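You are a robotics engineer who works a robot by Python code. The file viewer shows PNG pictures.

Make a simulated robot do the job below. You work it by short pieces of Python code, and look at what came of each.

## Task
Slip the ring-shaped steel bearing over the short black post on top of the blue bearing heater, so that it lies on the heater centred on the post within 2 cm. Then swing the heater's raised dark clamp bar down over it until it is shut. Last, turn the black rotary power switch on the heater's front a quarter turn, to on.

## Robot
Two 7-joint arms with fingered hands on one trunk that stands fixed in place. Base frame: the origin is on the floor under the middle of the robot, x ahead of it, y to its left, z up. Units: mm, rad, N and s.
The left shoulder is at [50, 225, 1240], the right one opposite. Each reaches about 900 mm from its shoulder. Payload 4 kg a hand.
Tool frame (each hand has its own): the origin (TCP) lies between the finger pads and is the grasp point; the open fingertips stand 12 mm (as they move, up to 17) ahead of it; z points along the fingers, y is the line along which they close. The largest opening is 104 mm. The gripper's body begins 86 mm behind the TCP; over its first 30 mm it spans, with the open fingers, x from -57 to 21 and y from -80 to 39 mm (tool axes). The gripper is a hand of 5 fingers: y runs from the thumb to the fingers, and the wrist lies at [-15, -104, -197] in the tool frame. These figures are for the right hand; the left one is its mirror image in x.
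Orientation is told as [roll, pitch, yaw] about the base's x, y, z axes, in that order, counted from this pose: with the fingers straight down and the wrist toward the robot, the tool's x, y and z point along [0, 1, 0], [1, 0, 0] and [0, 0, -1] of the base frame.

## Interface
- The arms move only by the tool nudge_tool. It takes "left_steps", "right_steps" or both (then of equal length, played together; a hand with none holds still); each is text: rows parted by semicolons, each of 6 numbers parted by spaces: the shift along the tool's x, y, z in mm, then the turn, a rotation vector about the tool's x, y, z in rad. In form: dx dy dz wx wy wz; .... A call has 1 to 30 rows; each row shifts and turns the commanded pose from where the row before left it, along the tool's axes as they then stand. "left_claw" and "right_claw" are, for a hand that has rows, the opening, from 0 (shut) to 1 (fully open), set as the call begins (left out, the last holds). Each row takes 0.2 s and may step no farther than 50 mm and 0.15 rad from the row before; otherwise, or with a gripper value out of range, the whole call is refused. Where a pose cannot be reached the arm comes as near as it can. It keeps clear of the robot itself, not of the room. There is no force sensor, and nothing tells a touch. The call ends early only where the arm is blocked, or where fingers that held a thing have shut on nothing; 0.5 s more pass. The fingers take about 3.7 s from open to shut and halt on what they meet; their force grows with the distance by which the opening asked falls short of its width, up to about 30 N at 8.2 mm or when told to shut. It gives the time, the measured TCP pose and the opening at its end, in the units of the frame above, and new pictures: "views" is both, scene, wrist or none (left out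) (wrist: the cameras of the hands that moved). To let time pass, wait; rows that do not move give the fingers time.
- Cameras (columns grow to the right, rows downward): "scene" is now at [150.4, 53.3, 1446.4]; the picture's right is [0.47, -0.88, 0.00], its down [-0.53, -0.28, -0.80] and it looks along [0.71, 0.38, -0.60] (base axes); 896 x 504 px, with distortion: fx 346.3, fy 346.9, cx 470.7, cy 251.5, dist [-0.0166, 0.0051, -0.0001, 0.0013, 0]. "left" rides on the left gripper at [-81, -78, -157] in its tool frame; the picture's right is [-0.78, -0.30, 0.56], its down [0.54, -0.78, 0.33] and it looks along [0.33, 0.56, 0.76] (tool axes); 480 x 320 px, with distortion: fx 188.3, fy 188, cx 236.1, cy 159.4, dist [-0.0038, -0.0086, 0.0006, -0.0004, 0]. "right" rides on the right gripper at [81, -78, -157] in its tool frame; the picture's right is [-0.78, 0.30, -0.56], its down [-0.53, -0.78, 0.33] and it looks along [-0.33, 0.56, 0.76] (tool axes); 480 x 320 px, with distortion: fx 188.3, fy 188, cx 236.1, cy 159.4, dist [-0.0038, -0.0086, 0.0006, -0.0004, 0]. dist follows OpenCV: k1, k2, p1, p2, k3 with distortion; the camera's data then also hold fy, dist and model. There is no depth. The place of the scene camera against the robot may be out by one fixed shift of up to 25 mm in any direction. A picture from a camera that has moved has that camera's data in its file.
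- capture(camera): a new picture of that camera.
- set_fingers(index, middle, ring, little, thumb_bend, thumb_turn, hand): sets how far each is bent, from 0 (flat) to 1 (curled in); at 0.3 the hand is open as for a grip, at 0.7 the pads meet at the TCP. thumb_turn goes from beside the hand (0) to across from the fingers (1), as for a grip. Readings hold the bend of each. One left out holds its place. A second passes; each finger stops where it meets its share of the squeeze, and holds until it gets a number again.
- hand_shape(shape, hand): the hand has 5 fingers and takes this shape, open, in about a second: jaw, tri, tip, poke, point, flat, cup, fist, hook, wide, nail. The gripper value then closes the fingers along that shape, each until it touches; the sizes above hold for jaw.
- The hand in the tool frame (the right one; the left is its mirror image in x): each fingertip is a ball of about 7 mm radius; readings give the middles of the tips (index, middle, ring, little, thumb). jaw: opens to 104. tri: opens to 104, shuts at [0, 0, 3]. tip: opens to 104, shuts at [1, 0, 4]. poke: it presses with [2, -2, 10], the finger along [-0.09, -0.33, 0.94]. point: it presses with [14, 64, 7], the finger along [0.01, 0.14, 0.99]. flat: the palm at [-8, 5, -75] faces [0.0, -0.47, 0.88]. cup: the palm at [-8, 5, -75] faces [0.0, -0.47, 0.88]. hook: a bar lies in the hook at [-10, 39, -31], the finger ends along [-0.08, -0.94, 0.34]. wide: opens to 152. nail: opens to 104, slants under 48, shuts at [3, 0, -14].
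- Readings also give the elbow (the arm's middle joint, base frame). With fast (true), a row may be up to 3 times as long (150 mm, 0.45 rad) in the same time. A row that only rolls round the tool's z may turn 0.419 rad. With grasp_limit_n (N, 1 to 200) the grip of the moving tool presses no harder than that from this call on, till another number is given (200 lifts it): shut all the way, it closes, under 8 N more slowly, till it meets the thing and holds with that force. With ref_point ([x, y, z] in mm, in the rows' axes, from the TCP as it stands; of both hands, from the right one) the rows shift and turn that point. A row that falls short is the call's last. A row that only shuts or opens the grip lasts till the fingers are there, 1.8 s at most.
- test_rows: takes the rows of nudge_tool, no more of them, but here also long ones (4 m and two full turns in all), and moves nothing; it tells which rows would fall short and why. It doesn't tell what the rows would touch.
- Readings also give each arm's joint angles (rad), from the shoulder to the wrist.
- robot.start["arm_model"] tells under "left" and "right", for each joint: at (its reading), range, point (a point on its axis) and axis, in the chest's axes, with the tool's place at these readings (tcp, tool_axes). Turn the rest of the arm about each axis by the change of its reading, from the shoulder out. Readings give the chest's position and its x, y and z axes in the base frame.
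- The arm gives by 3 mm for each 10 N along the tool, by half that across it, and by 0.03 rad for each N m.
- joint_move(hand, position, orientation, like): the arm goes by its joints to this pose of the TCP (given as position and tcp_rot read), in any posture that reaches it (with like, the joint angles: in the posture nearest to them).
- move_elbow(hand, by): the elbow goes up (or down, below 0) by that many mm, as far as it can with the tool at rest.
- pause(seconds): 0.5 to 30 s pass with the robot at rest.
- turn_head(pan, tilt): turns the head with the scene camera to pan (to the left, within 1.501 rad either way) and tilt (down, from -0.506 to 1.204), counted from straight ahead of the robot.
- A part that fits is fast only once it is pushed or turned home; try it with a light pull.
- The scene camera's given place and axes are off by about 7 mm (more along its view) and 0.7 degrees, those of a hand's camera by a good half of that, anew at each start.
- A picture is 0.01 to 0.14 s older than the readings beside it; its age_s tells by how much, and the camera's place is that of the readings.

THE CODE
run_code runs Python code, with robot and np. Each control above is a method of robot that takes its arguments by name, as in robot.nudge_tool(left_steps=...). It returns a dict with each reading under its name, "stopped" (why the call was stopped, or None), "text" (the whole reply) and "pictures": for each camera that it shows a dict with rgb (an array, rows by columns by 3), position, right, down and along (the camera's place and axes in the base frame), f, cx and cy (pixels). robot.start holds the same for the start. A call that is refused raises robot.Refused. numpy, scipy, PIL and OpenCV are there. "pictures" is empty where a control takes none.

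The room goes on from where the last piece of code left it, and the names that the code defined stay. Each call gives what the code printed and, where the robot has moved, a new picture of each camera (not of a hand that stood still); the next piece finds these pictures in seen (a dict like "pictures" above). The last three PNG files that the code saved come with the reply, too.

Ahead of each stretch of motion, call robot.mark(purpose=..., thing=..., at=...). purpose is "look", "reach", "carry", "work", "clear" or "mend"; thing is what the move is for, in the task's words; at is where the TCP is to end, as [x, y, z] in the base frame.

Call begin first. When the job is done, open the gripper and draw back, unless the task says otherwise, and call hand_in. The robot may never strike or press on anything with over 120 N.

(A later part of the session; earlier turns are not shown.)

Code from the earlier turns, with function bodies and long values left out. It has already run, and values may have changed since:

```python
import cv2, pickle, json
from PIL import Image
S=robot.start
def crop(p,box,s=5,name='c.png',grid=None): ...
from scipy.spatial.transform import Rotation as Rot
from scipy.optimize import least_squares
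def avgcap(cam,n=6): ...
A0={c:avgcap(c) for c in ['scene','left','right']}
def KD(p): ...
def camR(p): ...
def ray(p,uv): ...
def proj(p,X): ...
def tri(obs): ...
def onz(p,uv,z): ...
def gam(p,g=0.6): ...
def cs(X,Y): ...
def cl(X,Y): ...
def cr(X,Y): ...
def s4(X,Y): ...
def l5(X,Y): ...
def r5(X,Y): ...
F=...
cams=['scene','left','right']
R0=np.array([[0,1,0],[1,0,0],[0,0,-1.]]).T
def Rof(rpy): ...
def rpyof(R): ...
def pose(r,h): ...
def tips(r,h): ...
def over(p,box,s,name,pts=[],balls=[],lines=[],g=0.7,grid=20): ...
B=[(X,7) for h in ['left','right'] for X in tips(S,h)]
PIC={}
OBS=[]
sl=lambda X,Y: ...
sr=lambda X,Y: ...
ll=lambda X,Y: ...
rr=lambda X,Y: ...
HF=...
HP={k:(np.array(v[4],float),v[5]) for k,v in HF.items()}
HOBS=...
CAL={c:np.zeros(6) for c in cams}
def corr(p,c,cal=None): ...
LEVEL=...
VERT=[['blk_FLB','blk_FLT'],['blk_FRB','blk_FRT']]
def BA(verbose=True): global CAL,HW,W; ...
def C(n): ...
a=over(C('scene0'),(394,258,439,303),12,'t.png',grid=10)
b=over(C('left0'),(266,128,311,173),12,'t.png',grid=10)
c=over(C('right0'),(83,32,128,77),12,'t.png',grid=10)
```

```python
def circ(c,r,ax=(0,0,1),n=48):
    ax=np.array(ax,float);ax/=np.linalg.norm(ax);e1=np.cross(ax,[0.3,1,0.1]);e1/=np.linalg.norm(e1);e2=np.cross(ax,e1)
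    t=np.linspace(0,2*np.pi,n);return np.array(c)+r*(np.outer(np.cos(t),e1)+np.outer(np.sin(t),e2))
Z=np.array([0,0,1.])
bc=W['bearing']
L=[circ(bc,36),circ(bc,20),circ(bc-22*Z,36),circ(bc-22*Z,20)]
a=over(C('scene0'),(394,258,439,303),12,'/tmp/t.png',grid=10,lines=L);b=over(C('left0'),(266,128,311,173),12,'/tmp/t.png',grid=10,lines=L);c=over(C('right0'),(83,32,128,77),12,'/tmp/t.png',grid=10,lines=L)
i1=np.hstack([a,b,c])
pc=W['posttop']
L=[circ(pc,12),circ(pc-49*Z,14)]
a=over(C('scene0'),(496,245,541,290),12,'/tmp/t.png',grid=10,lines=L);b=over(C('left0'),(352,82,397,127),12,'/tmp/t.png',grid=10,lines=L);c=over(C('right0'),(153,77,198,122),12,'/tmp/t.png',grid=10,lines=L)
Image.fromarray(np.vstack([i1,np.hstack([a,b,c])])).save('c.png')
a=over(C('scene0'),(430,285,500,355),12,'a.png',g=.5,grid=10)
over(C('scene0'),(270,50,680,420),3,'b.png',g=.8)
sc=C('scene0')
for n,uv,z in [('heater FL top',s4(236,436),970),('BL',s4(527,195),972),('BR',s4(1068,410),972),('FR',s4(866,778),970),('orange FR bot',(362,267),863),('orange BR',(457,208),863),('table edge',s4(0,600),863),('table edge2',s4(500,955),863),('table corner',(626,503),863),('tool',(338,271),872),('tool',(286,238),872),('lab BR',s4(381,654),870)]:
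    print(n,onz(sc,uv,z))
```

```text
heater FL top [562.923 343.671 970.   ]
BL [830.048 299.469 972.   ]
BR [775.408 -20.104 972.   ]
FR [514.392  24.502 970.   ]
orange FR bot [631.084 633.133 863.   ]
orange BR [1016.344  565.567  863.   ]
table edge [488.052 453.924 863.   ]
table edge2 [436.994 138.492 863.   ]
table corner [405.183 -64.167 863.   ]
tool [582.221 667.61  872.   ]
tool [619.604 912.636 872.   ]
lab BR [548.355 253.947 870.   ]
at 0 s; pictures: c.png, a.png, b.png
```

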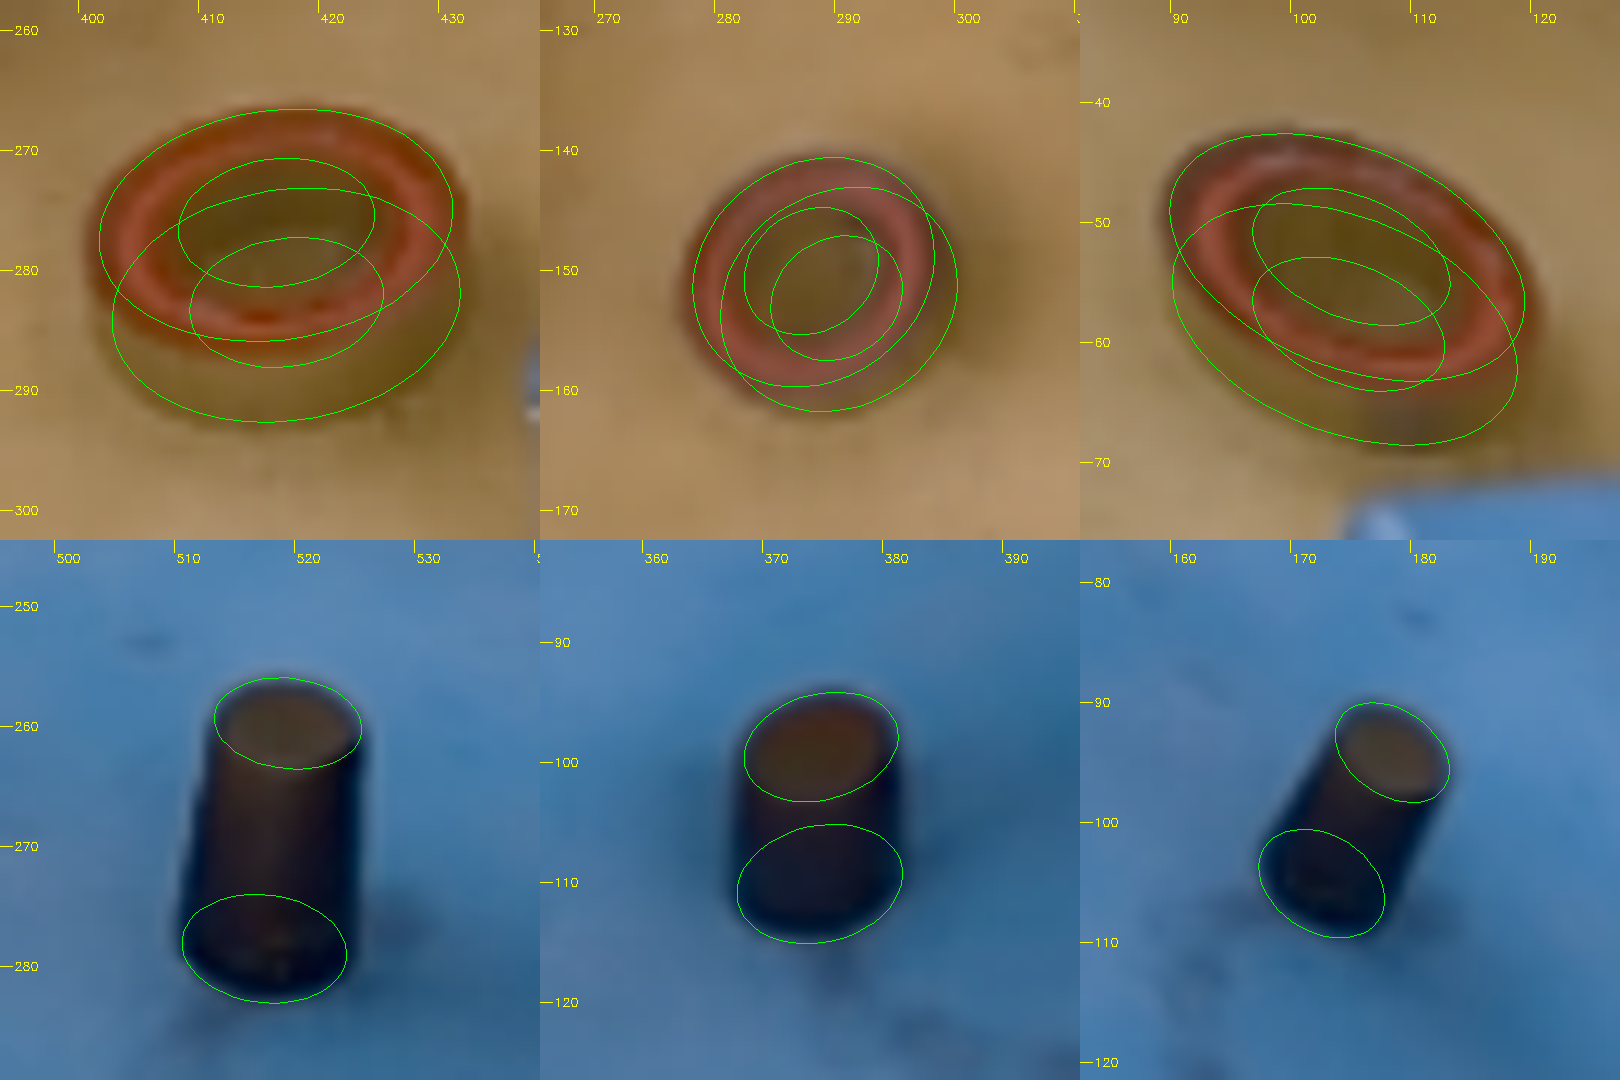

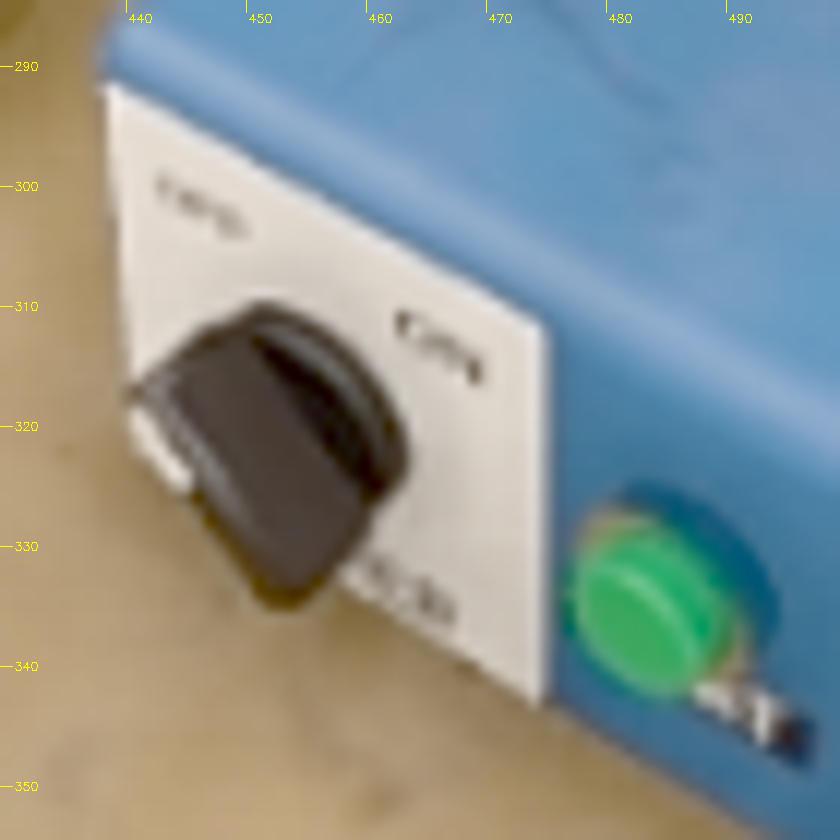

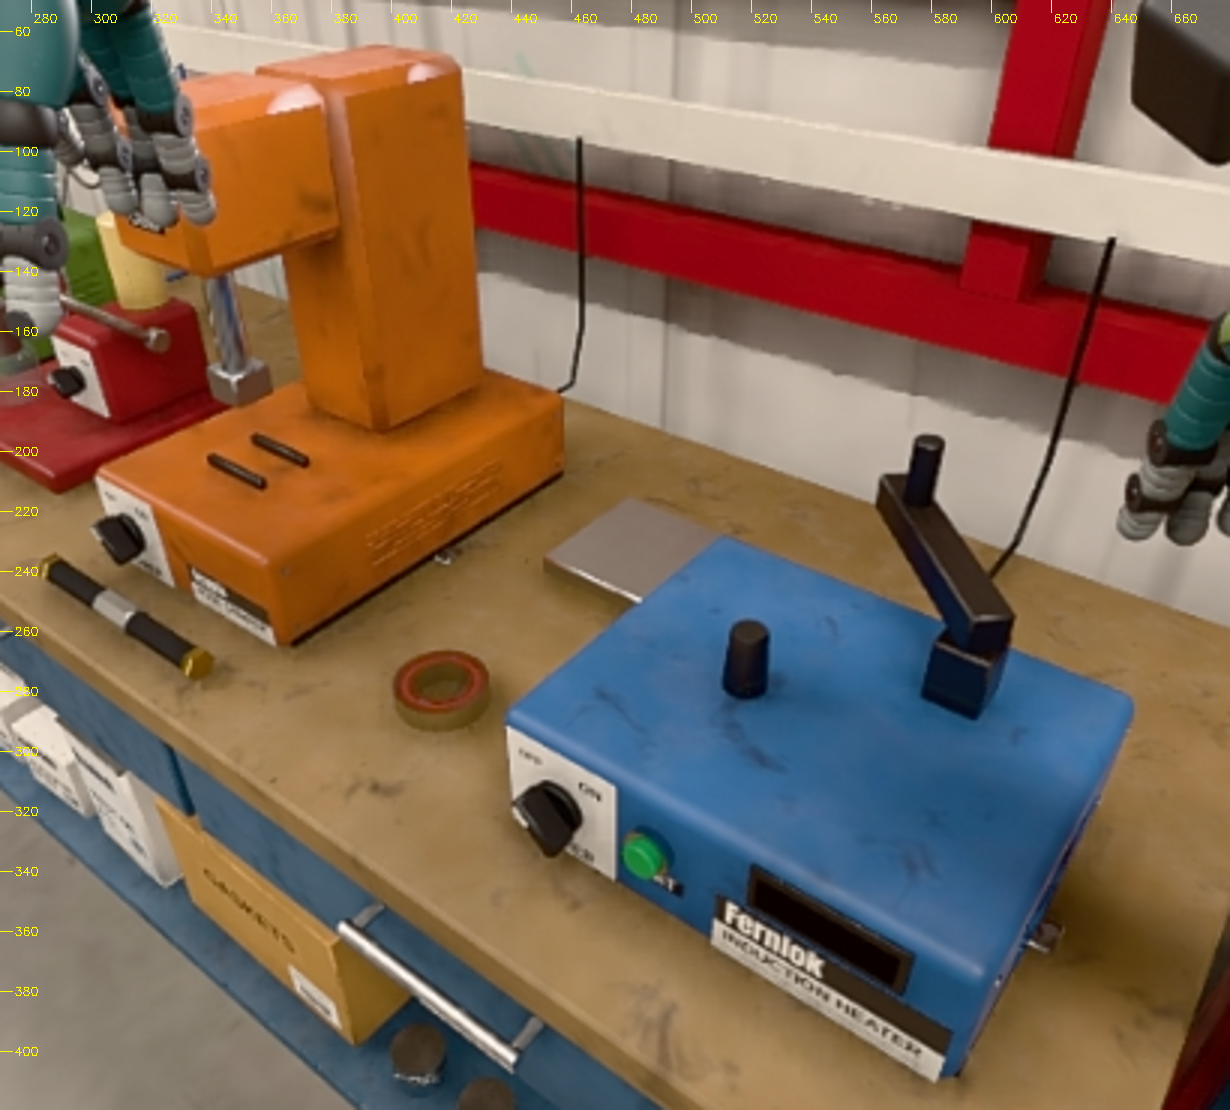

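```python
from scipy.spatial.transform import Slerp
CMD={h:pose(S,h) for h in ['left','right']}
def torows(start,poses):
    p,R=start; rows=[]
    for q,Q in poses:
        rows.append(np.r_[R.T@(q-p),Rot.from_matrix(R.T@Q).as_rotvec()]); p,R=q,Q
    return np.array(rows)
def txt(rows): return '; '.join(' '.join('%.5f'%v for v in r) for r in rows)
def dense(start,wps,blend=40):
    K=[start]+[(np.array(p,float),R) for p,R in wps]
    d=[max(np.linalg.norm(b[0]-a[0]),330*Rot.from_matrix(a[1].T@b[1]).magnitude(),1e-3) for a,b in zip(K,K[1:])]
    s=np.r_[0,np.cumsum(d)]; sl_=Slerp(s,Rot.from_matrix([k[1] for k in K])); Pp=np.array([k[0] for k in K])
    def f(u):
        w=min(blend,u,s[-1]-u); uu=np.clip(u+np.linspace(-w,w,15),0,s[-1])
        return np.array([np.interp(uu,s,Pp[:,i]).mean() for i in range(3)]),sl_(uu).mean().as_matrix()
    return f,s[-1]
def profile(Ltot,v,a=12,aend=None):
    aend=aend or a
    for n in range(1,200):
        i=np.arange(n); sp=np.minimum(v,np.minimum((i+1)*a,(n-i)*aend))
        if sp.sum()>=Ltot: break
    return np.minimum(np.cumsum(sp)/sp.sum()*Ltot,Ltot)
def plan(h,wps,v=42,a=12,aend=None,blend=40,start=None):
    f,Lt=dense(start or CMD[h],wps,blend); return [f(u) for u in profile(Lt,v,a,aend)]
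def show(r,h='left'):
    p,R=pose(r,h); print('t',r['t'],'stopped',r['stopped'],'pos',p,'rot',r[h+'_tcp_rot'],'err',p-CMD[h][0],Rot.from_matrix(R@CMD[h][1].T).as_rotvec(),'w',r[h+'_gripper_width']); print(' q',r[h+'_joint angles'],'elbow',r[h+'_elbow']); print(' tips',r[h+'_fingertips'],r[h+'_bend'])
def run(h,poses,claw=None,**kw):
    global last
    args={h+'_steps':txt(torows(CMD[h],poses))}
    if claw is not None: args[h+'_claw']=claw
    last=robot.nudge_tool(**args,**kw); CMD[h]=poses[-1]; show(last,h); return last
def test(h,wps):
    r=robot.test_rows(**{h+'_steps':txt(torows(CMD[h],[(np.array(p,float),R) for p,R in wps]))}); print(r['text']); return r
AM=S['arm_model']; CH=np.array([0,0,1240.])
def fk(h,q,allp=False):
    m=AM[h]; Rr=np.eye(3); t=np.zeros(3); pts=[]
    for i in range(7):
        a=np.array(m['axis'][i]);a=a/np.linalg.norm(a);c=np.array(m['point'][i]); pts.append(Rr@c+t+CH)
        Q=Rot.from_rotvec(a*(q[i]-m['at'][i])).as_matrix(); t=t+Rr@(c-Q@c); Rr=Rr@Q
    p=Rr@np.array(m['tcp'])+t+CH; R=Rr@np.array(m['tool_axes']).T
    return (p,R,np.array(pts)) if allp else (p,R)
def ik(h,p,R,q0):
    lo,hi=np.array(AM[h]['range']).T
    def f(q):
        a,b=fk(h,q); return np.r_[a-p,300*Rot.from_matrix(b@R.T).as_rotvec(),1.0*(q-q0)]
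    s=least_squares(f,np.clip(q0,lo+1e-3,hi-1e-3),bounds=(lo,hi)); return s.x,np.linalg.norm(s.fun[:6])
def track(h,poses,q,every=4):
    for i,(p,R) in enumerate(poses):
        q,e=ik(h,p,R,np.array(q))
        if i%every==0 or i==len(poses)-1 or e>1:
            pts=fk(h,q,True)[2]; print(i,p.round(),q.round(2),round(e,1),'elb',pts[3].round(),'wr',pts[5].round())
    return q
Rg=Rof([0,0,0.25]); Rp=Rof([0,0,0.05])
wps=[([649,467,980],Rg),([649,467,882],Rg),([649,467,1075],Rg),([662,215,1075],Rp),([662,215,991],Rp)]
test('left',wps)
q=track('left',plan('left',wps,blend=1),S['left_joint angles'])
```

```text
left hand would fall short: row 2 (row 2: joint 1, 2 at its end (1 is at the shoulder); short by 14.0 mm and 0.0 rad; another posture of the arm reaches the last pose)
left fingertips at the last pose, as now bent (base frame): [[721.0, 212.0, 988.0], [721.0, 229.0, 987.0], [721.0, 246.0, 991.0], [717.0, 261.0, 1010.0], [604.0, 212.0, 989.0]]
0 [ 407.  389. 1311.] [ 0.1   1.99  0.52  2.02  1.71 -1.54  0.97] 0.0 elb [  51.  540. 1394.] wr [ 305.  363. 1509.]
4 [ 490.  415. 1198.] [-0.19  1.95  0.43  1.98  1.49 -1.21  0.96] 0.0 elb [  94.  547. 1373.] wr [ 387.  394. 1395.]
8 [ 586.  447. 1066.] [-0.7   2.09  0.46  1.7   1.39 -0.76  0.96] 0.0 elb [ 182.  524. 1368.] wr [ 482.  431. 1263.]
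12 [649. 467. 922.] [-1.15  2.34  0.39  1.34  1.47 -0.34  1.  ] 0.0 elb [ 285.  471. 1324.] wr [ 544.  456. 1120.]
13 [649. 467. 883.] [-1.15  2.57  0.05  1.34  1.06 -0.07  1.71] 11.3 elb [ 327.  415. 1341.] wr [ 536.  454. 1088.]
16 [ 649.  467. 1008.] [-0.93  2.35  0.31  1.4   1.72 -0.43  0.78] 0.0 elb [ 261.  471. 1375.] wr [ 544.  456. 1205.]
20 [ 654.  368. 1075.] [-0.8   2.47  0.36  1.53  1.73 -0.54  0.87] 0.0 elb [ 263.  436. 1422.] wr [ 549.  365. 1272.]
24 [ 662.  215. 1062.] [-1.    2.57  0.75  1.58  1.44 -0.74  1.14] 0.0 elb [ 312.  404. 1390.] wr [ 557.  225. 1259.]
27 [662. 215. 991.] [-1.15  2.57  0.76  1.57  1.25 -0.69  1.28] 0.0 elb [ 331.  404. 1349.] wr [ 557.  225. 1188.]
at 0 s; pictures: scene
```

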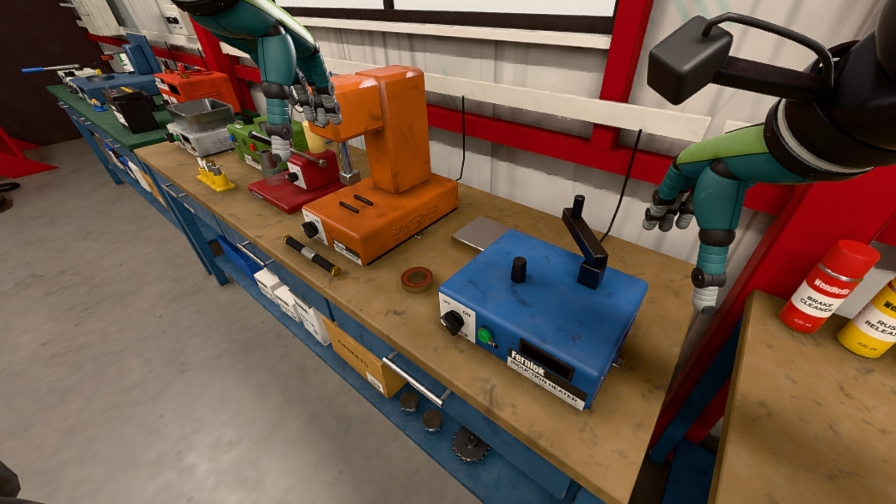

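```python
q0=np.array(S['left_joint angles'])
print('orange head',tri([(C('scene0'),np.array([338,141.])),(C('left0'),np.array([183,120.]))]))
print('orange col',onz(C('scene0'),(397,192),955), tri([(C('scene0'),np.array([362.,236])),(C('left0'),np.array([238,156.]))]))
def ik3(h,p,R,q0,j,val):
    lo,hi=np.array(AM[h]['range']).T
    def f(q):
        a,b=fk(h,q); return np.r_[a-p,300*Rot.from_matrix(b@R.T).as_rotvec(),0.1*(q-q0),30*(q[j]-val)]
    s=least_squares(f,np.clip(q0,lo+1e-3,hi-1e-3),bounds=(lo,hi)); return s.x,np.linalg.norm(s.fun[:6])
for pre in [np.array([630,465,1010.])]:
  for q3 in [-0.6,-0.9,-1.2,-1.5,-1.8,-2.1]:
    q,e=ik3('left',pre,Rg,np.array([1.3,.8,q3,1.4,1.3,-0.8,1.]),2,q3)
    print(q3,q.round(2),round(e,1),'elbow',fk('left',q,True)[2][3].round())
    for u in [.2,.4,.6,.8]:
        p,R,pts=fk('left',q0+(q-q0)*u,True); print('   ',p.round(),rpyof(R).round(2),'elb',pts[3].round())
```

```text
orange head (array([ 687.055,  683.647, 1173.296]), [array([-1.8, -0. ]), array([ 0.8, -0.9])])
orange col [877.443 693.683 955.   ] (array([637.838, 622.986, 960.479]), [array([-2.5,  0.3]), array([ 1.1, -1.3])])
-0.6 [ 0.86  1.   -0.6   1.48  0.86 -1.28  0.5 ] 0.0 elbow [ 211.  513. 1122.]
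    [ 433.  470. 1287.] [-0.12 -0.03  0.48] elb [  45.  564. 1328.]
    [ 469.  527. 1223.] [-0.18 -0.02  0.52] elb [  63.  575. 1259.]
    [ 514.  545. 1144.] [-0.18  0.    0.49] elb [ 100.  569. 1198.]
    [ 570.  521. 1067.] [-0.12  0.01  0.4 ] elb [ 151.  548. 1151.]
-0.9 [ 1.03  1.09 -0.9   1.48  0.97 -1.17  0.58] 0.0 elbow [ 206.  529. 1161.]
    [ 432.  470. 1283.] [-0.13 -0.01  0.5 ] elb [  41.  563. 1333.]
    [ 468.  524. 1216.] [-0.2   0.01  0.54] elb [  57.  574. 1270.]
    [ 515.  538. 1135.] [-0.21  0.03  0.51] elb [  94.  572. 1215.]
    [ 571.  514. 1062.] [-0.14  0.03  0.41] elb [ 146.  556. 1178.]
-1.2 [ 1.23  1.14 -1.2   1.48  1.06 -1.08  0.65] 0.0 elbow [ 205.  536. 1193.]
    [ 431.  471. 1279.] [-0.15  0.    0.51] elb [  37.  562. 1335.]
    [ 468.  522. 1207.] [-0.23  0.04  0.55] elb [  52.  574. 1274.]
    [ 516.  531. 1125.] [-0.24  0.06  0.51] elb [  90.  573. 1225.]
    [ 572.  505. 1055.] [-0.16  0.05  0.41] elb [ 144.  560. 1197.]
-1.5 [ 1.45  1.16 -1.5   1.48  1.13 -1.    0.7 ] 0.0 elbow [ 206.  539. 1223.]
    [ 430.  472. 1274.] [-0.17  0.02  0.52] elb [  33.  562. 1334.]
    [ 468.  519. 1197.] [-0.26  0.06  0.56] elb [  48.  574. 1274.]
    [ 519.  520. 1113.] [-0.27  0.09  0.52] elb [  89.  573. 1229.]
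    [ 575.  492. 1046.] [-0.19  0.06  0.4 ] elb [ 146.  561. 1211.]
-1.8 [ 1.67  1.16 -1.8   1.48  1.2  -0.91  0.74] 0.0 elbow [ 208.  538. 1251.]
    [ 429.  473. 1268.] [-0.19  0.04  0.53] elb [  30.  563. 1332.]
    [ 470.  513. 1184.] [-0.3   0.09  0.56] elb [  47.  574. 1271.]
    [ 524.  505. 1099.] [-0.32  0.12  0.5 ] elb [  93.  573. 1230.]
    [ 580.  475. 1036.] [-0.22  0.08  0.39] elb [ 152.  560. 1223.]
-2.1 [ 1.88  1.12 -2.1   1.48  1.28 -0.82  0.78] 0.0 elbow [ 213.  533. 1281.]
    [ 429.  473. 1260.] [-0.22  0.06  0.54] elb [  27.  564. 1328.]
    [ 474.  503. 1169.] [-0.35  0.13  0.55] elb [  49.  575. 1265.]
    [ 532.  481. 1082.] [-0.37  0.15  0.48] elb [ 101.  572. 1230.]
    [ 586.  450. 1023.] [-0.26  0.11  0.37] elb [ 164.  557. 1235.]
at 0 s; pictures: none, as the robot has not moved
```

```python
pre=np.array([640,467,985.])
q,e=ik3('left',pre,Rg,np.array([1.3,.8,-1.2,1.4,1.3,-0.8,1.]),2,-1.2); print(q,e)
for u in [.6,.7,.8,.9]: print(fk('left',q0+(q-q0)*u)[0])
robot.mark(purpose='reach',thing='ring-shaped steel bearing',at=[649,467,882])
r=robot.hand_shape(shape='tri',hand='left'); show(r)
r=robot.joint_move(hand='left',position=pre.tolist(),orientation=[0,0,0.25],like=q.tolist())
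CMD['left']=(pre,Rg); show(r); print(r['text'])
def snap(tag,r,cs_=('scene','left')):
    for c in cs_: PIC[c+tag]=(avgcap(c,4),c,r)
snap('1',r)
```

```text
[ 1.194  1.11  -1.2    1.428  1.037 -1.033  0.638] 1.4236850392692115e-05
[ 524.467  536.465 1111.863]
[ 552.584  526.312 1070.611]
[ 581.605  509.321 1034.591]
[ 610.848  488.511 1005.592]
t 0.9 stopped None pos [ 400.6  386.5 1320.6] rot [0.0, 0.001, 0.397] err [0. 0. 0.] [0. 0. 0.] w 102.2
 q [0.124, 2.002, 0.534, 2.019, 1.73, -1.559, 0.974] elbow [47.2, 539.7, 1397.9]
 tips [[-9.7, 57.4, 2.8], [8.3, 59.4, 3.5], [25.0, -7.2, -51.9], [36.9, -8.4, -56.3], [-0.7, -59.1, 2.2]] [0.31, 0.3, 0.93, 0.92, 0.3, 0.97]
t 4.1 stopped None pos [639.9 467.6 985.2] rot [0.002, 0.006, 0.248] err [-0.1  0.6  0.2] [ 0.     0.006 -0.002] w 102.2
 q [1.157, 1.1, -1.143, 1.422, 1.026, -1.054, 0.618] elbow [213.6, 530.2, 1179.0]
 tips [[-9.7, 57.4, 2.8], [8.3, 59.4, 3.5], [25.0, -7.9, -54.4], [37.0, -8.0, -60.7], [-0.2, -59.8, 2.4]] [0.31, 0.3, 0.95, 0.96, 0.3, 0.97]
t: 4.1
left_position: [639.9, 467.6, 985.2]
left_tcp_rot: [0.002, 0.006, 0.248]
left_gripper_width: 102.2
left_shape: tri
left_bend: [0.31, 0.3, 0.95, 0.96, 0.3, 0.97]
left_fingertips: [[-9.7, 57.4, 2.8], [8.3, 59.4, 3.5], [25.0, -7.9, -54.4], [37.0, -8.0, -60.7], [-0.2, -59.8, 2.4]]
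left_joint angles: [1.157, 1.1, -1.143, 1.422, 1.026, -1.054, 0.618]
left_elbow: [213.6, 530.2, 1179.0]
right_position: [461.0, -0.4, 1248.1]
right_tcp_rot: [0.001, 0.001, 0.396]
right_gripper_width: 103.7
right_shape: jaw
right_bend: [0.3, 0.3, 0.3, 0.3, 0.3, 0.97]
right_fingertips: [[5.4, 57.3, 3.2], [-10.9, 59.3, 4.6], [-27.4, 59.0, -0.2], [-43.1, 57.1, -19.1], [-0.3, -58.7, 2.6]]
right_joint angles: [1.908, 0.483, -1.307, 1.941, 1.433, -1.548, 1.089]
right_elbow: [348.6, -369.4, 1349.9]
chest position: [-0.6, 0.5, 1240.1]
chest axes: [[1.0, 0.0, 0.0], [0.0, 1.0, 0.0], [0.0, 0.0, 1.0]]
head pan, tilt: [0.489, 0.641]
at 4 s; pictures: scene, left
```

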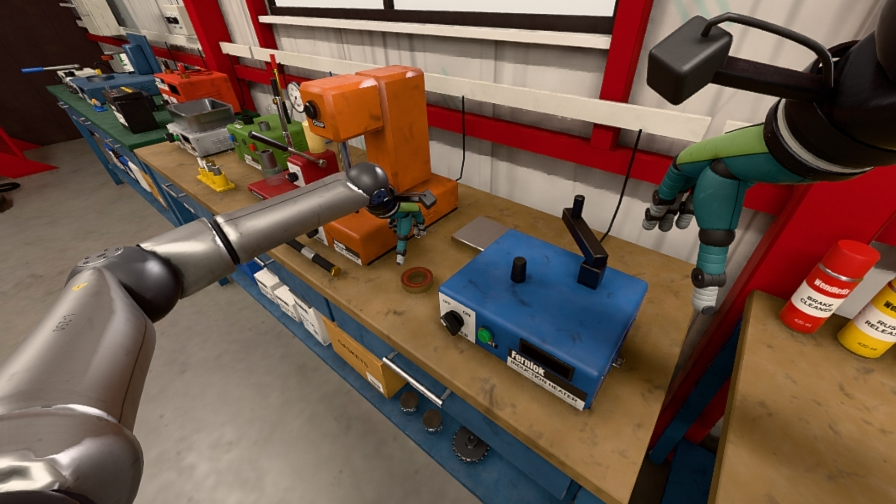

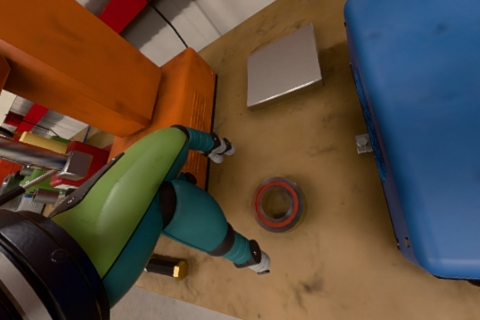

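```python
snap('1',r,['right'])
L=[circ(bc,39),circ(bc,22),circ(bc-21*Z,39)]
over(C('left1'),(235,165,320,245),12,'a.png',grid=10,lines=L,pts=[bc])
over(C('left1'),(230,10,340,120),8,'b.png',grid=10,pts=[W['plate_FL'],W['plate_BL']])
def hf(r,h,ks=('thub','tnail')):
    p,R=pose(r,h); return [p+R@(HW[k]*([-1,1,1] if h=='left' else 1)) for k in ks]
a=over(C('scene1'),(380,210,440,270),12,'/tmp/t.png',grid=10,pts=hf(r,'left'),balls=[(X,7) for X in tips(r,'left')[:2]])
print(proj(C('right1'),hf(r,'left')))
b=over(C('right1'),(80,0,150,60),12,'/tmp/t.png',grid=10,pts=hf(r,'left'),balls=[(X,7) for X in tips(r,'left')[:2]])
Image.fromarray(np.hstack([a,b])).save('c.png')
```

```text
[[87.189 24.815]
 [78.407 31.191]]
at 4 s; pictures: b.png, t.png, c.png
```

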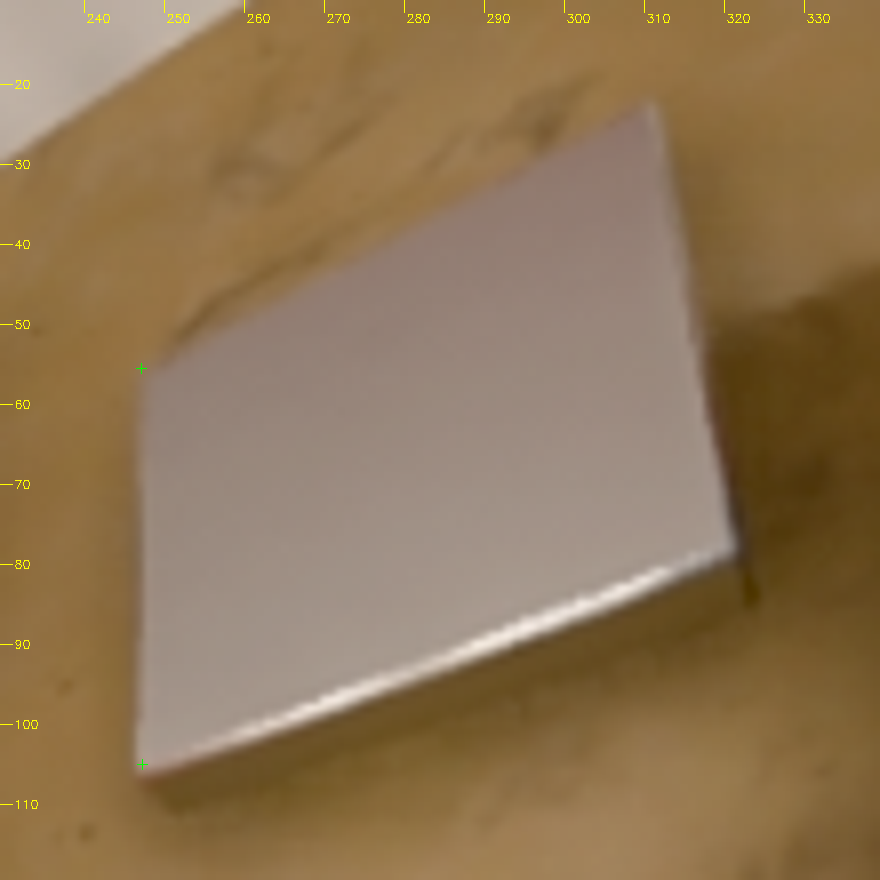

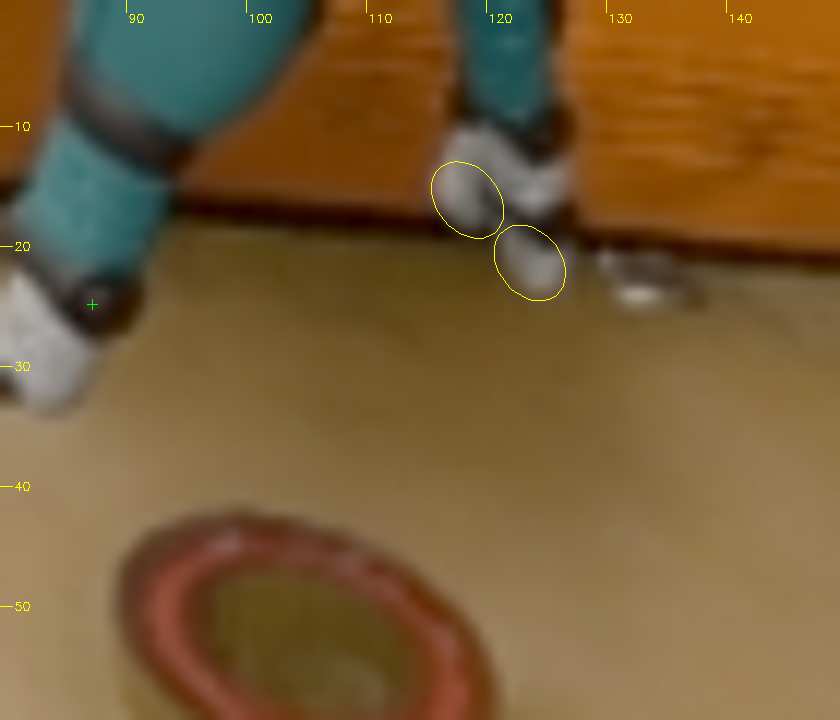

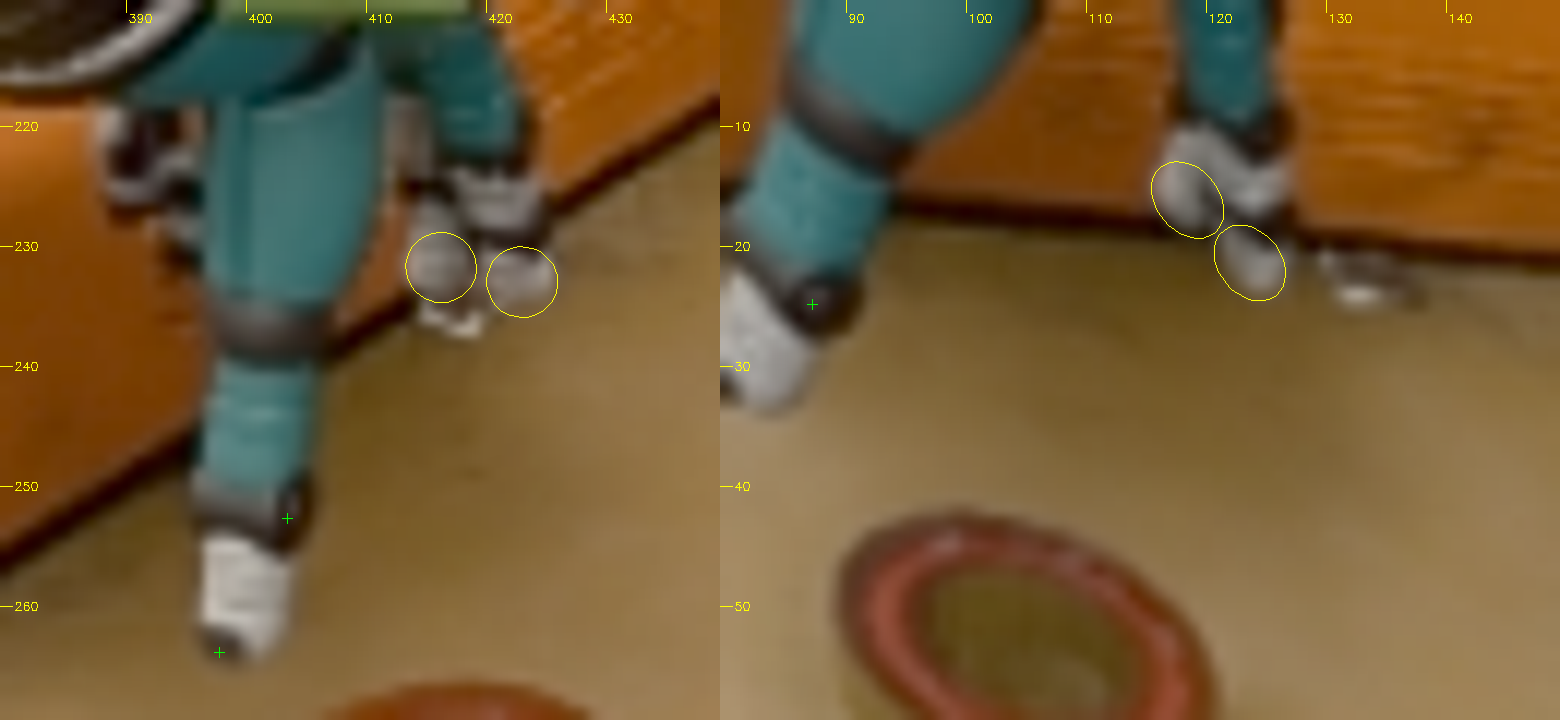

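View /workdir/runs/start0/a.png

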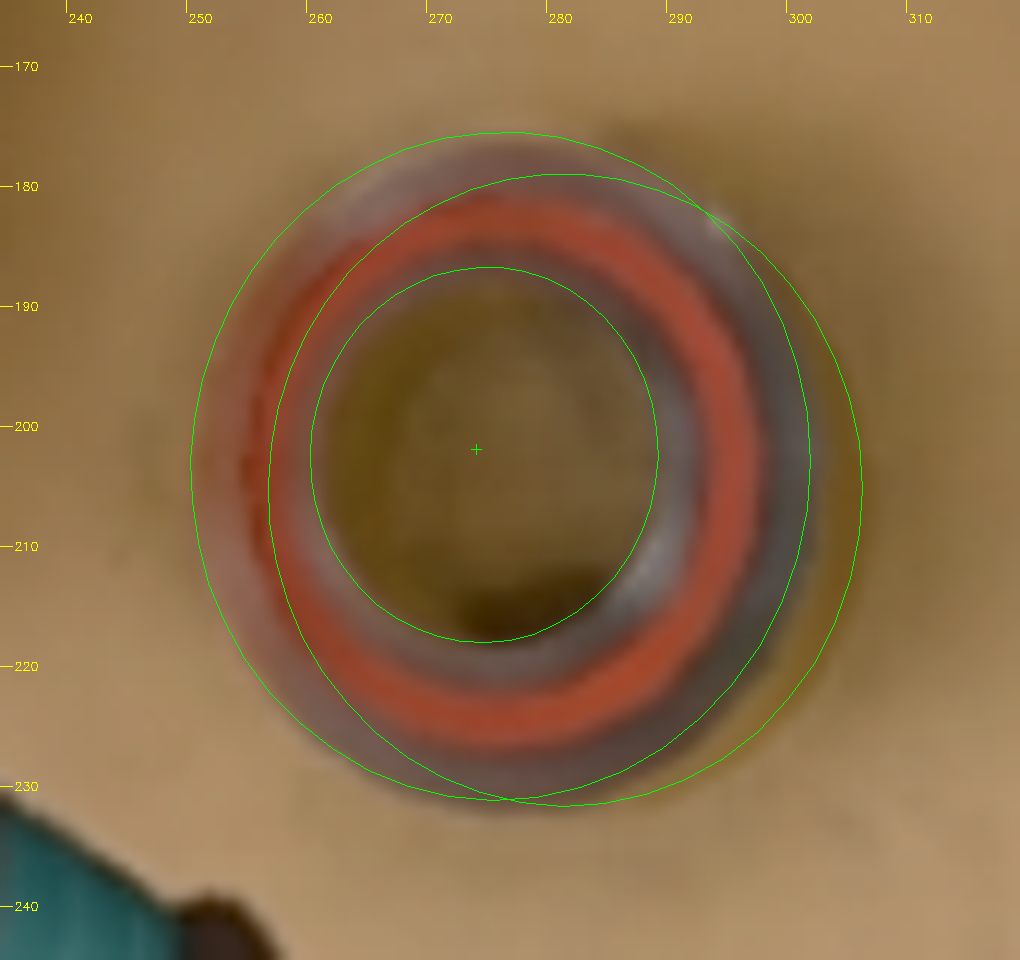

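```python
def px(box0,s): return lambda X,Y:np.array([box0[0]+X/s-.5,box0[1]+Y/s-.5])
OBS=[o for o in OBS if o[1]!='bearing']
# bearing centre from the red ring, fitted on the level plane
def ringfit(p,c,z=None):
    g=np.arange(-45,45.1,.5); X,Y=np.meshgrid(g,g); Pw=np.c_[X.ravel()+c[0],Y.ravel()+c[1],np.full(X.size,c[2])]
    uv=proj(p,Pw).astype(np.float32); im=cv2.remap(p['rgb'].astype(np.float32),uv[:,0].reshape(X.shape),uv[:,1].reshape(X.shape),cv2.INTER_CUBIC)
    red=im[...,0]-im[...,1]
    from scipy.optimize import minimize
    def sc_(x):
        w=np.exp(-(np.hypot(X-x[0],Y-x[1])-x[2])**2/(2*2.**2)); return -(w*red).sum()/w.sum()
    x=minimize(sc_,[0,0,30],method='Powell').x; return np.array([c[0]+x[0],c[1]+x[1],c[2]]),x[2]
for n in ['scene0','left0','right0','left1']:
    c_,rad=ringfit(C(n),bc); print(n,c_,rad); OBS.append((n,'bearing',proj(C(n),c_)[0],0.3))
f=px((230,10),8); OBS+=[('left1','plate_FL',f(138,775),.6),('left1','plate_BL',f(137,376),.8)]
f=px((380,210),12); HOBS+=[('scene1','left','thub',f(293,515),.7),('scene1','left','tnail',f(222,644),.7)]
f=px((80,0),12); HOBS+=[('right1','left','thub',f(101,303),.7)]
BA()
bc=W['bearing']
L=[circ(bc,39),circ(bc,21.5),circ(bc-21*Z,39),circ(bc-21*Z,21.5)]
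a=over(C('scene0'),(394,258,439,303),12,'/tmp/t.jpg',grid=10,lines=L);b=over(C('left1'),(235,160,325,250),6,'/tmp/t.jpg',grid=10,lines=L);c=over(C('right0'),(83,32,128,77),12,'/tmp/t.jpg',grid=10,lines=L)
Image.fromarray(np.hstack([a,b,c])).save('c.png')
wps=[([649,468,882],Rg),([649,467,1075],Rg),([662,215,1075],Rp),([662,215,991],Rp)]
test('left',wps);
```

```text
scene0 [647.528 466.797 885.048] 29.420090196255796
left0 [648.705 469.189 885.048] 29.19023674563548
right0 [649.201 465.676 885.048] 29.0600197990869
left1 [648.29  467.618 885.048] 29.154932747252694
rms 0.41775606773116786
{'scene': array([ 4.638,  3.705, -3.67 , -0.008, -0.006,  0.   ]), 'left': array([ 0.565, -1.969,  1.531, -0.002,  0.002,  0.004]), 'right': array([ 1.449,  2.739,  0.446,  0.001, -0.001,  0.007])}
bar_far_FB [ 848.4  185.9 1022.3] [4.5 1.3 3.5]
bar_far_FT [ 845.1  186.2 1051.1] [3.8 1.3 2.6]
bar_near_BT [ 715.5   64.  1051.5] [3.  0.9 2.5]
bar_near_FT [ 699.5   86.3 1050.9] [2.8 0.8 2.5]
bearing [649.  469.3 881.1] [1.5 1.4 2.5]
blk_FLB [707.  105.9 973.1] [2.8 0.9 2.8]
blk_FLT [ 707.1  105.1 1020.1] [2.8 0.8 2.6]
blk_FRB [700.8  68.5 973.2] [2.8 0.9 2.8]
blk_FRT [ 700.7   69.1 1020.1] [2.8 0.8 2.6]
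green [529.1 226.8 927.4] [2.  1.1 3.1]
lab_TL [561.2 343.6 963. ] [2.  1.5 2.6]
lab_TR [545.8 253.3 963.3] [1.9 1.1 2.6]
pegtop [ 818.8  152.6 1100.6] [4.  1.1 2.7]
plate_BL [981.7 466.7 878.8] [5.3 2.6 4.1]
plate_FL [846.3 487.4 878.8] [4.1 2.6 4.1]
posttop [ 660.5  215.2 1021.8] [2.7 1.1 2.8]
{'ihub': array([ 13.4,  53. , -12.1]), 'ihub2': array([ 15.5,  44.6, -36.4]), 'itip': array([ 6.2, 58.5,  3.2]), 'mtip': array([-11.4,  58.9,   3.9]), 'rtip': array([-28.1,  59.4,  -0.5]), 'thub': array([  8.9, -53.6, -19.4]), 'tnail': array([ -0.9, -67.3,   1.7])}
every row is in reach
left fingertips at the last pose, as now bent (base frame): [[721.0, 209.0, 988.0], [721.0, 227.0, 987.0], [653.0, 240.0, 1046.0], [652.0, 251.0, 1052.0], [602.0, 212.0, 989.0]]
at 4 s; pictures: scene, c.png
```

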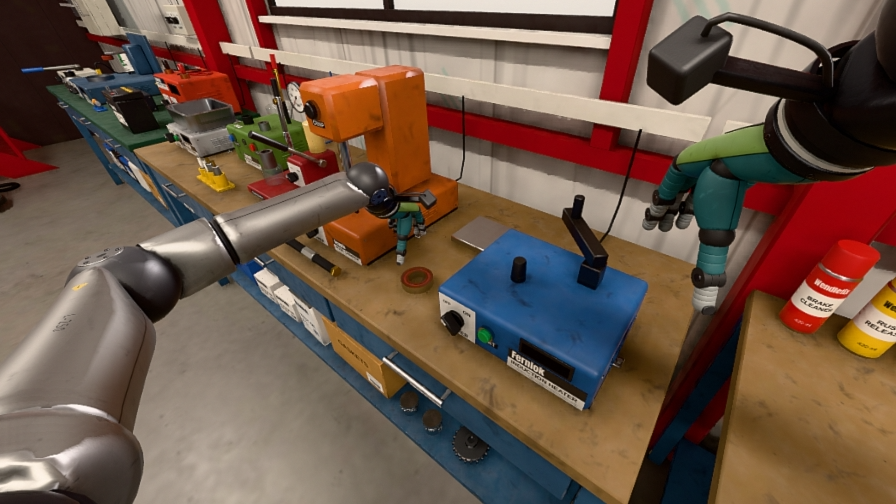

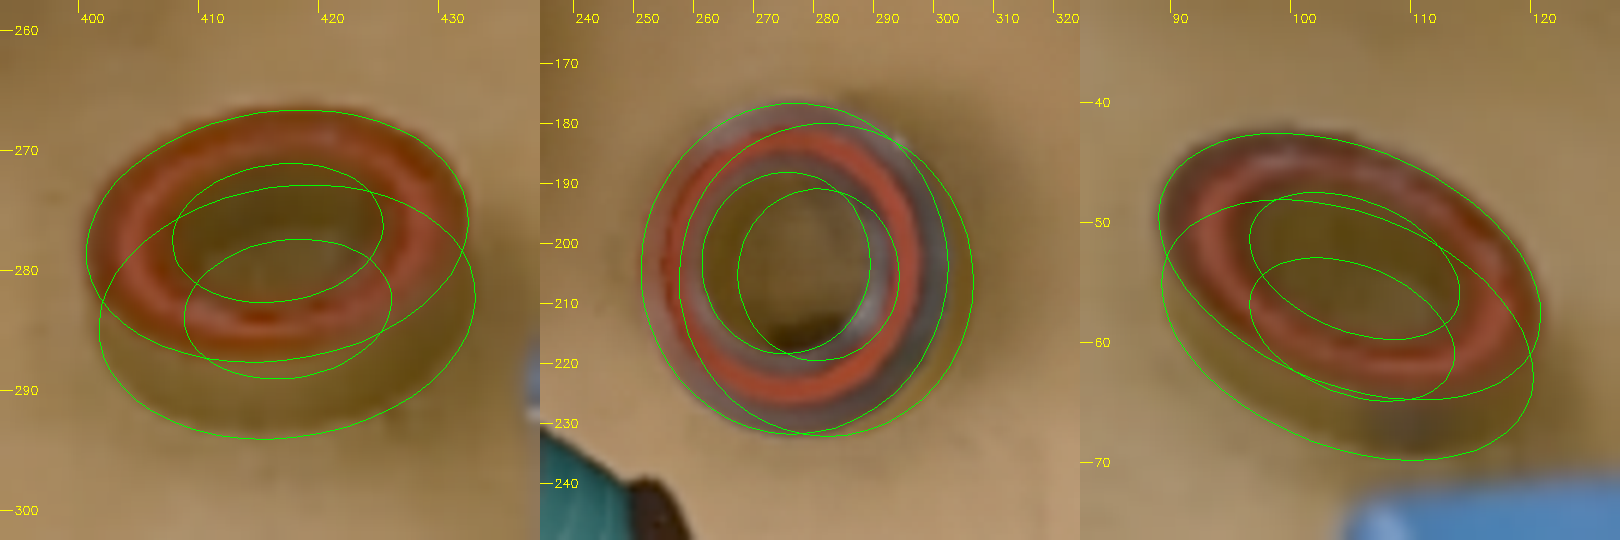

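```python
g=np.array([649,469.3,877.])
robot.mark(purpose='reach',thing='ring-shaped steel bearing',at=g.tolist())
r=run('left',plan('left',[(g+45*Z,Rg),(g,Rg)],v=28,a=10,aend=5,blend=20))
r=run('left',[CMD['left']],claw=0.0)
snap('2',r,['scene','left','right'])
def three(tag,L,r,ctr,name='c.png',half=(35,70,35),balls=True,pts=[]):
    ims=[]
    for c,hh in zip(cams,half):
        if c+tag not in PIC: continue
        p=C(c+tag); u=proj(p,ctr)[0].round().astype(int)
        ims.append(cv2.resize(over(p,(u[0]-hh,u[1]-hh,u[0]+hh,u[1]+hh),max(1,round(315/hh)),'/tmp/t.jpg',grid=10 if hh<50 else 20,lines=L,pts=pts,balls=[(X,7) for X in tips(r,'left')[[0,1,4]]] if balls else []),(630,630)))
    Image.fromarray(np.hstack(ims)).save(name)
three('2',L,r,bc)
```

```text
t 6.2 stopped None pos [648.3 469.1 876.6] rot [0.0, 0.004, 0.248] err [-0.7 -0.2 -0.4] [-0.001  0.004 -0.002] w 102.2
 q [0.993, 1.007, -1.164, 1.271, 0.941, -0.843, 0.642] elbow [224.4, 509.4, 1133.4]
 tips [[-9.7, 57.4, 2.8], [8.3, 59.4, 3.5], [25.0, -7.9, -54.4], [37.0, -8.0, -60.7], [-0.2, -59.8, 2.4]] [0.31, 0.3, 0.95, 0.96, 0.3, 0.97]
t 8.3 stopped None pos [647.9 469.3 876.8] rot [0.0, 0.006, 0.248] err [-1.1 -0.  -0.2] [-0.001  0.006 -0.002] w 64.8
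 q [0.995, 1.007, -1.164, 1.271, 0.942, -0.845, 0.641] elbow [224.4, 509.4, 1133.4]
 tips [[-9.0, 44.9, 3.5], [8.8, 44.3, 3.7], [24.7, -8.1, -61.4], [36.2, -7.7, -67.3], [-1.4, -40.2, 2.3]] [0.41, 0.42, 0.99, 1.0, 0.49, 0.99]
at 8 s; pictures: scene, left, c.png
```

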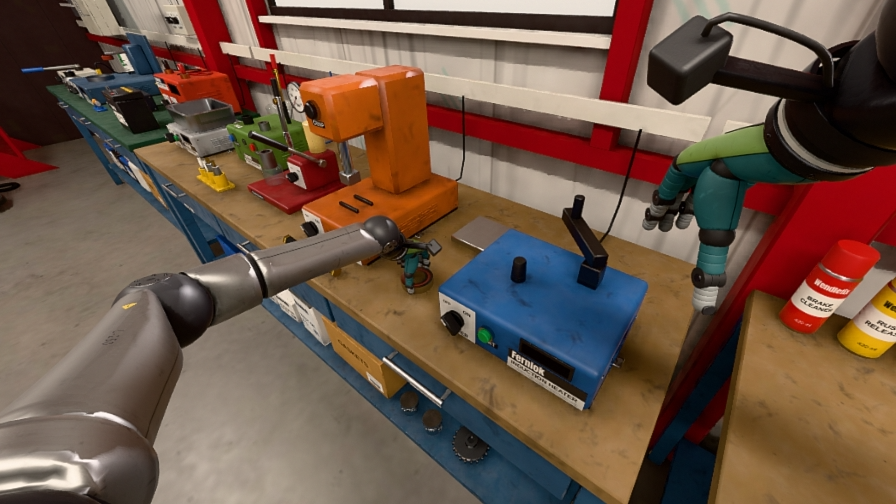

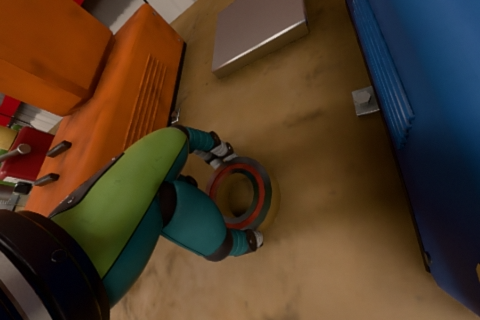

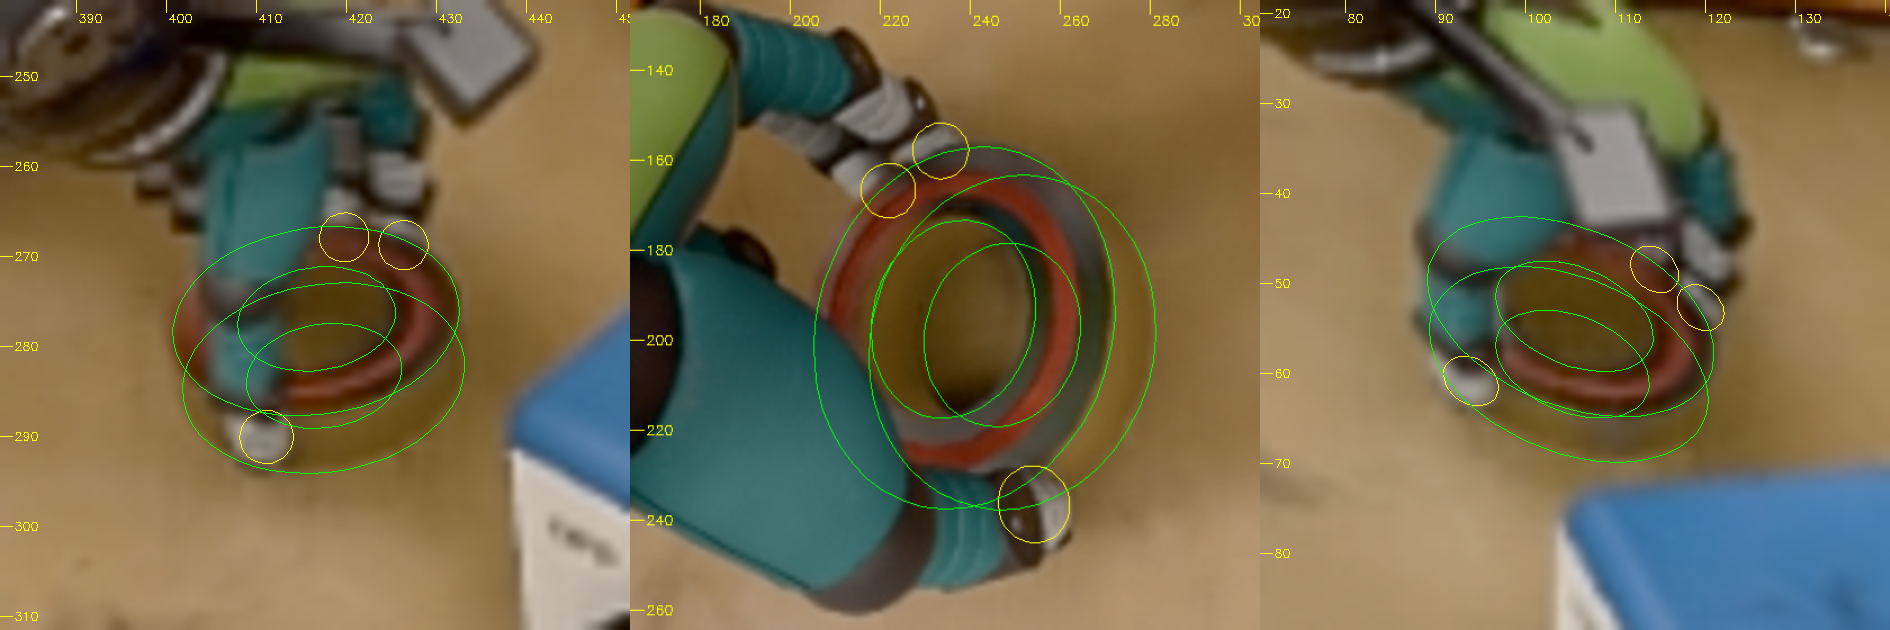

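```python
p,R=pose(r,'left')
c_,rad=ringfit(C('left2'),bc); off=R.T@(c_-p); print(c_,rad,off)
pc=W['posttop']
tgt=np.r_[(pc-Rp@off)[:2],1058.]
robot.mark(purpose='carry',thing='ring-shaped steel bearing',at=[float(tgt[0]),float(tgt[1]),990.])
wps=[(g+150*Z,Rg),(np.array([652,400,1075.]),Rof([0,0,0.2])),(tgt+[0,45,17],Rp),(tgt,Rp)]
ps=plan('left',wps,v=36,a=6,aend=6,blend=50); print(np.array([p_ for p_,_ in ps]).round())
r=run('left',ps)
snap('3',r,cams)
p,R=pose(r,'left'); b3=p+R@off
L=[circ(b3,38),circ(b3,21.5),circ(b3-21*Z,38),circ(pc,12.5),circ(pc-49*Z,14.5)]
three('3',L,r,pc+10*Z,half=(45,70,35),balls=False)
```

```text
[650.284 467.558 881.059] 27.76998141994087 [-2.273  1.858 -4.271]
[[ 649.  469.  883.]
 [ 649.  469.  895.]
 [ 649.  469.  912.]
 [ 649.  469.  935.]
 [ 649.  469.  965.]
 [ 649.  467.  998.]
 [ 650.  455. 1027.]
 [ 651.  434. 1051.]
 [ 652.  404. 1065.]
 [ 653.  371. 1073.]
 [ 655.  337. 1075.]
 [ 657.  302. 1075.]
 [ 658.  273. 1072.]
 [ 658.  250. 1069.]
 [ 659.  234. 1064.]
 [ 659.  223. 1060.]
 [ 659.  217. 1058.]]
t 12.0 stopped None pos [ 657.3  217.6 1056.1] rot [-0.002, -0.004, 0.052] err [-1.26   0.265 -1.9  ] [-0.002 -0.004  0.002] w 63.3
 q [1.323, 0.733, -1.173, 1.6, 0.904, -1.367, 0.855] elbow [315.8, 446.1, 1179.0]
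 tips [[-9.0, 44.9, 3.5], [8.8, 44.3, 3.7], [25.0, -4.0, -65.9], [36.8, -5.3, -70.8], [-0.5, -39.6, 2.4]] [0.41, 0.42, 1.0, 1.0, 0.5, 0.99]
at 12 s; pictures: scene, left, c.png
```

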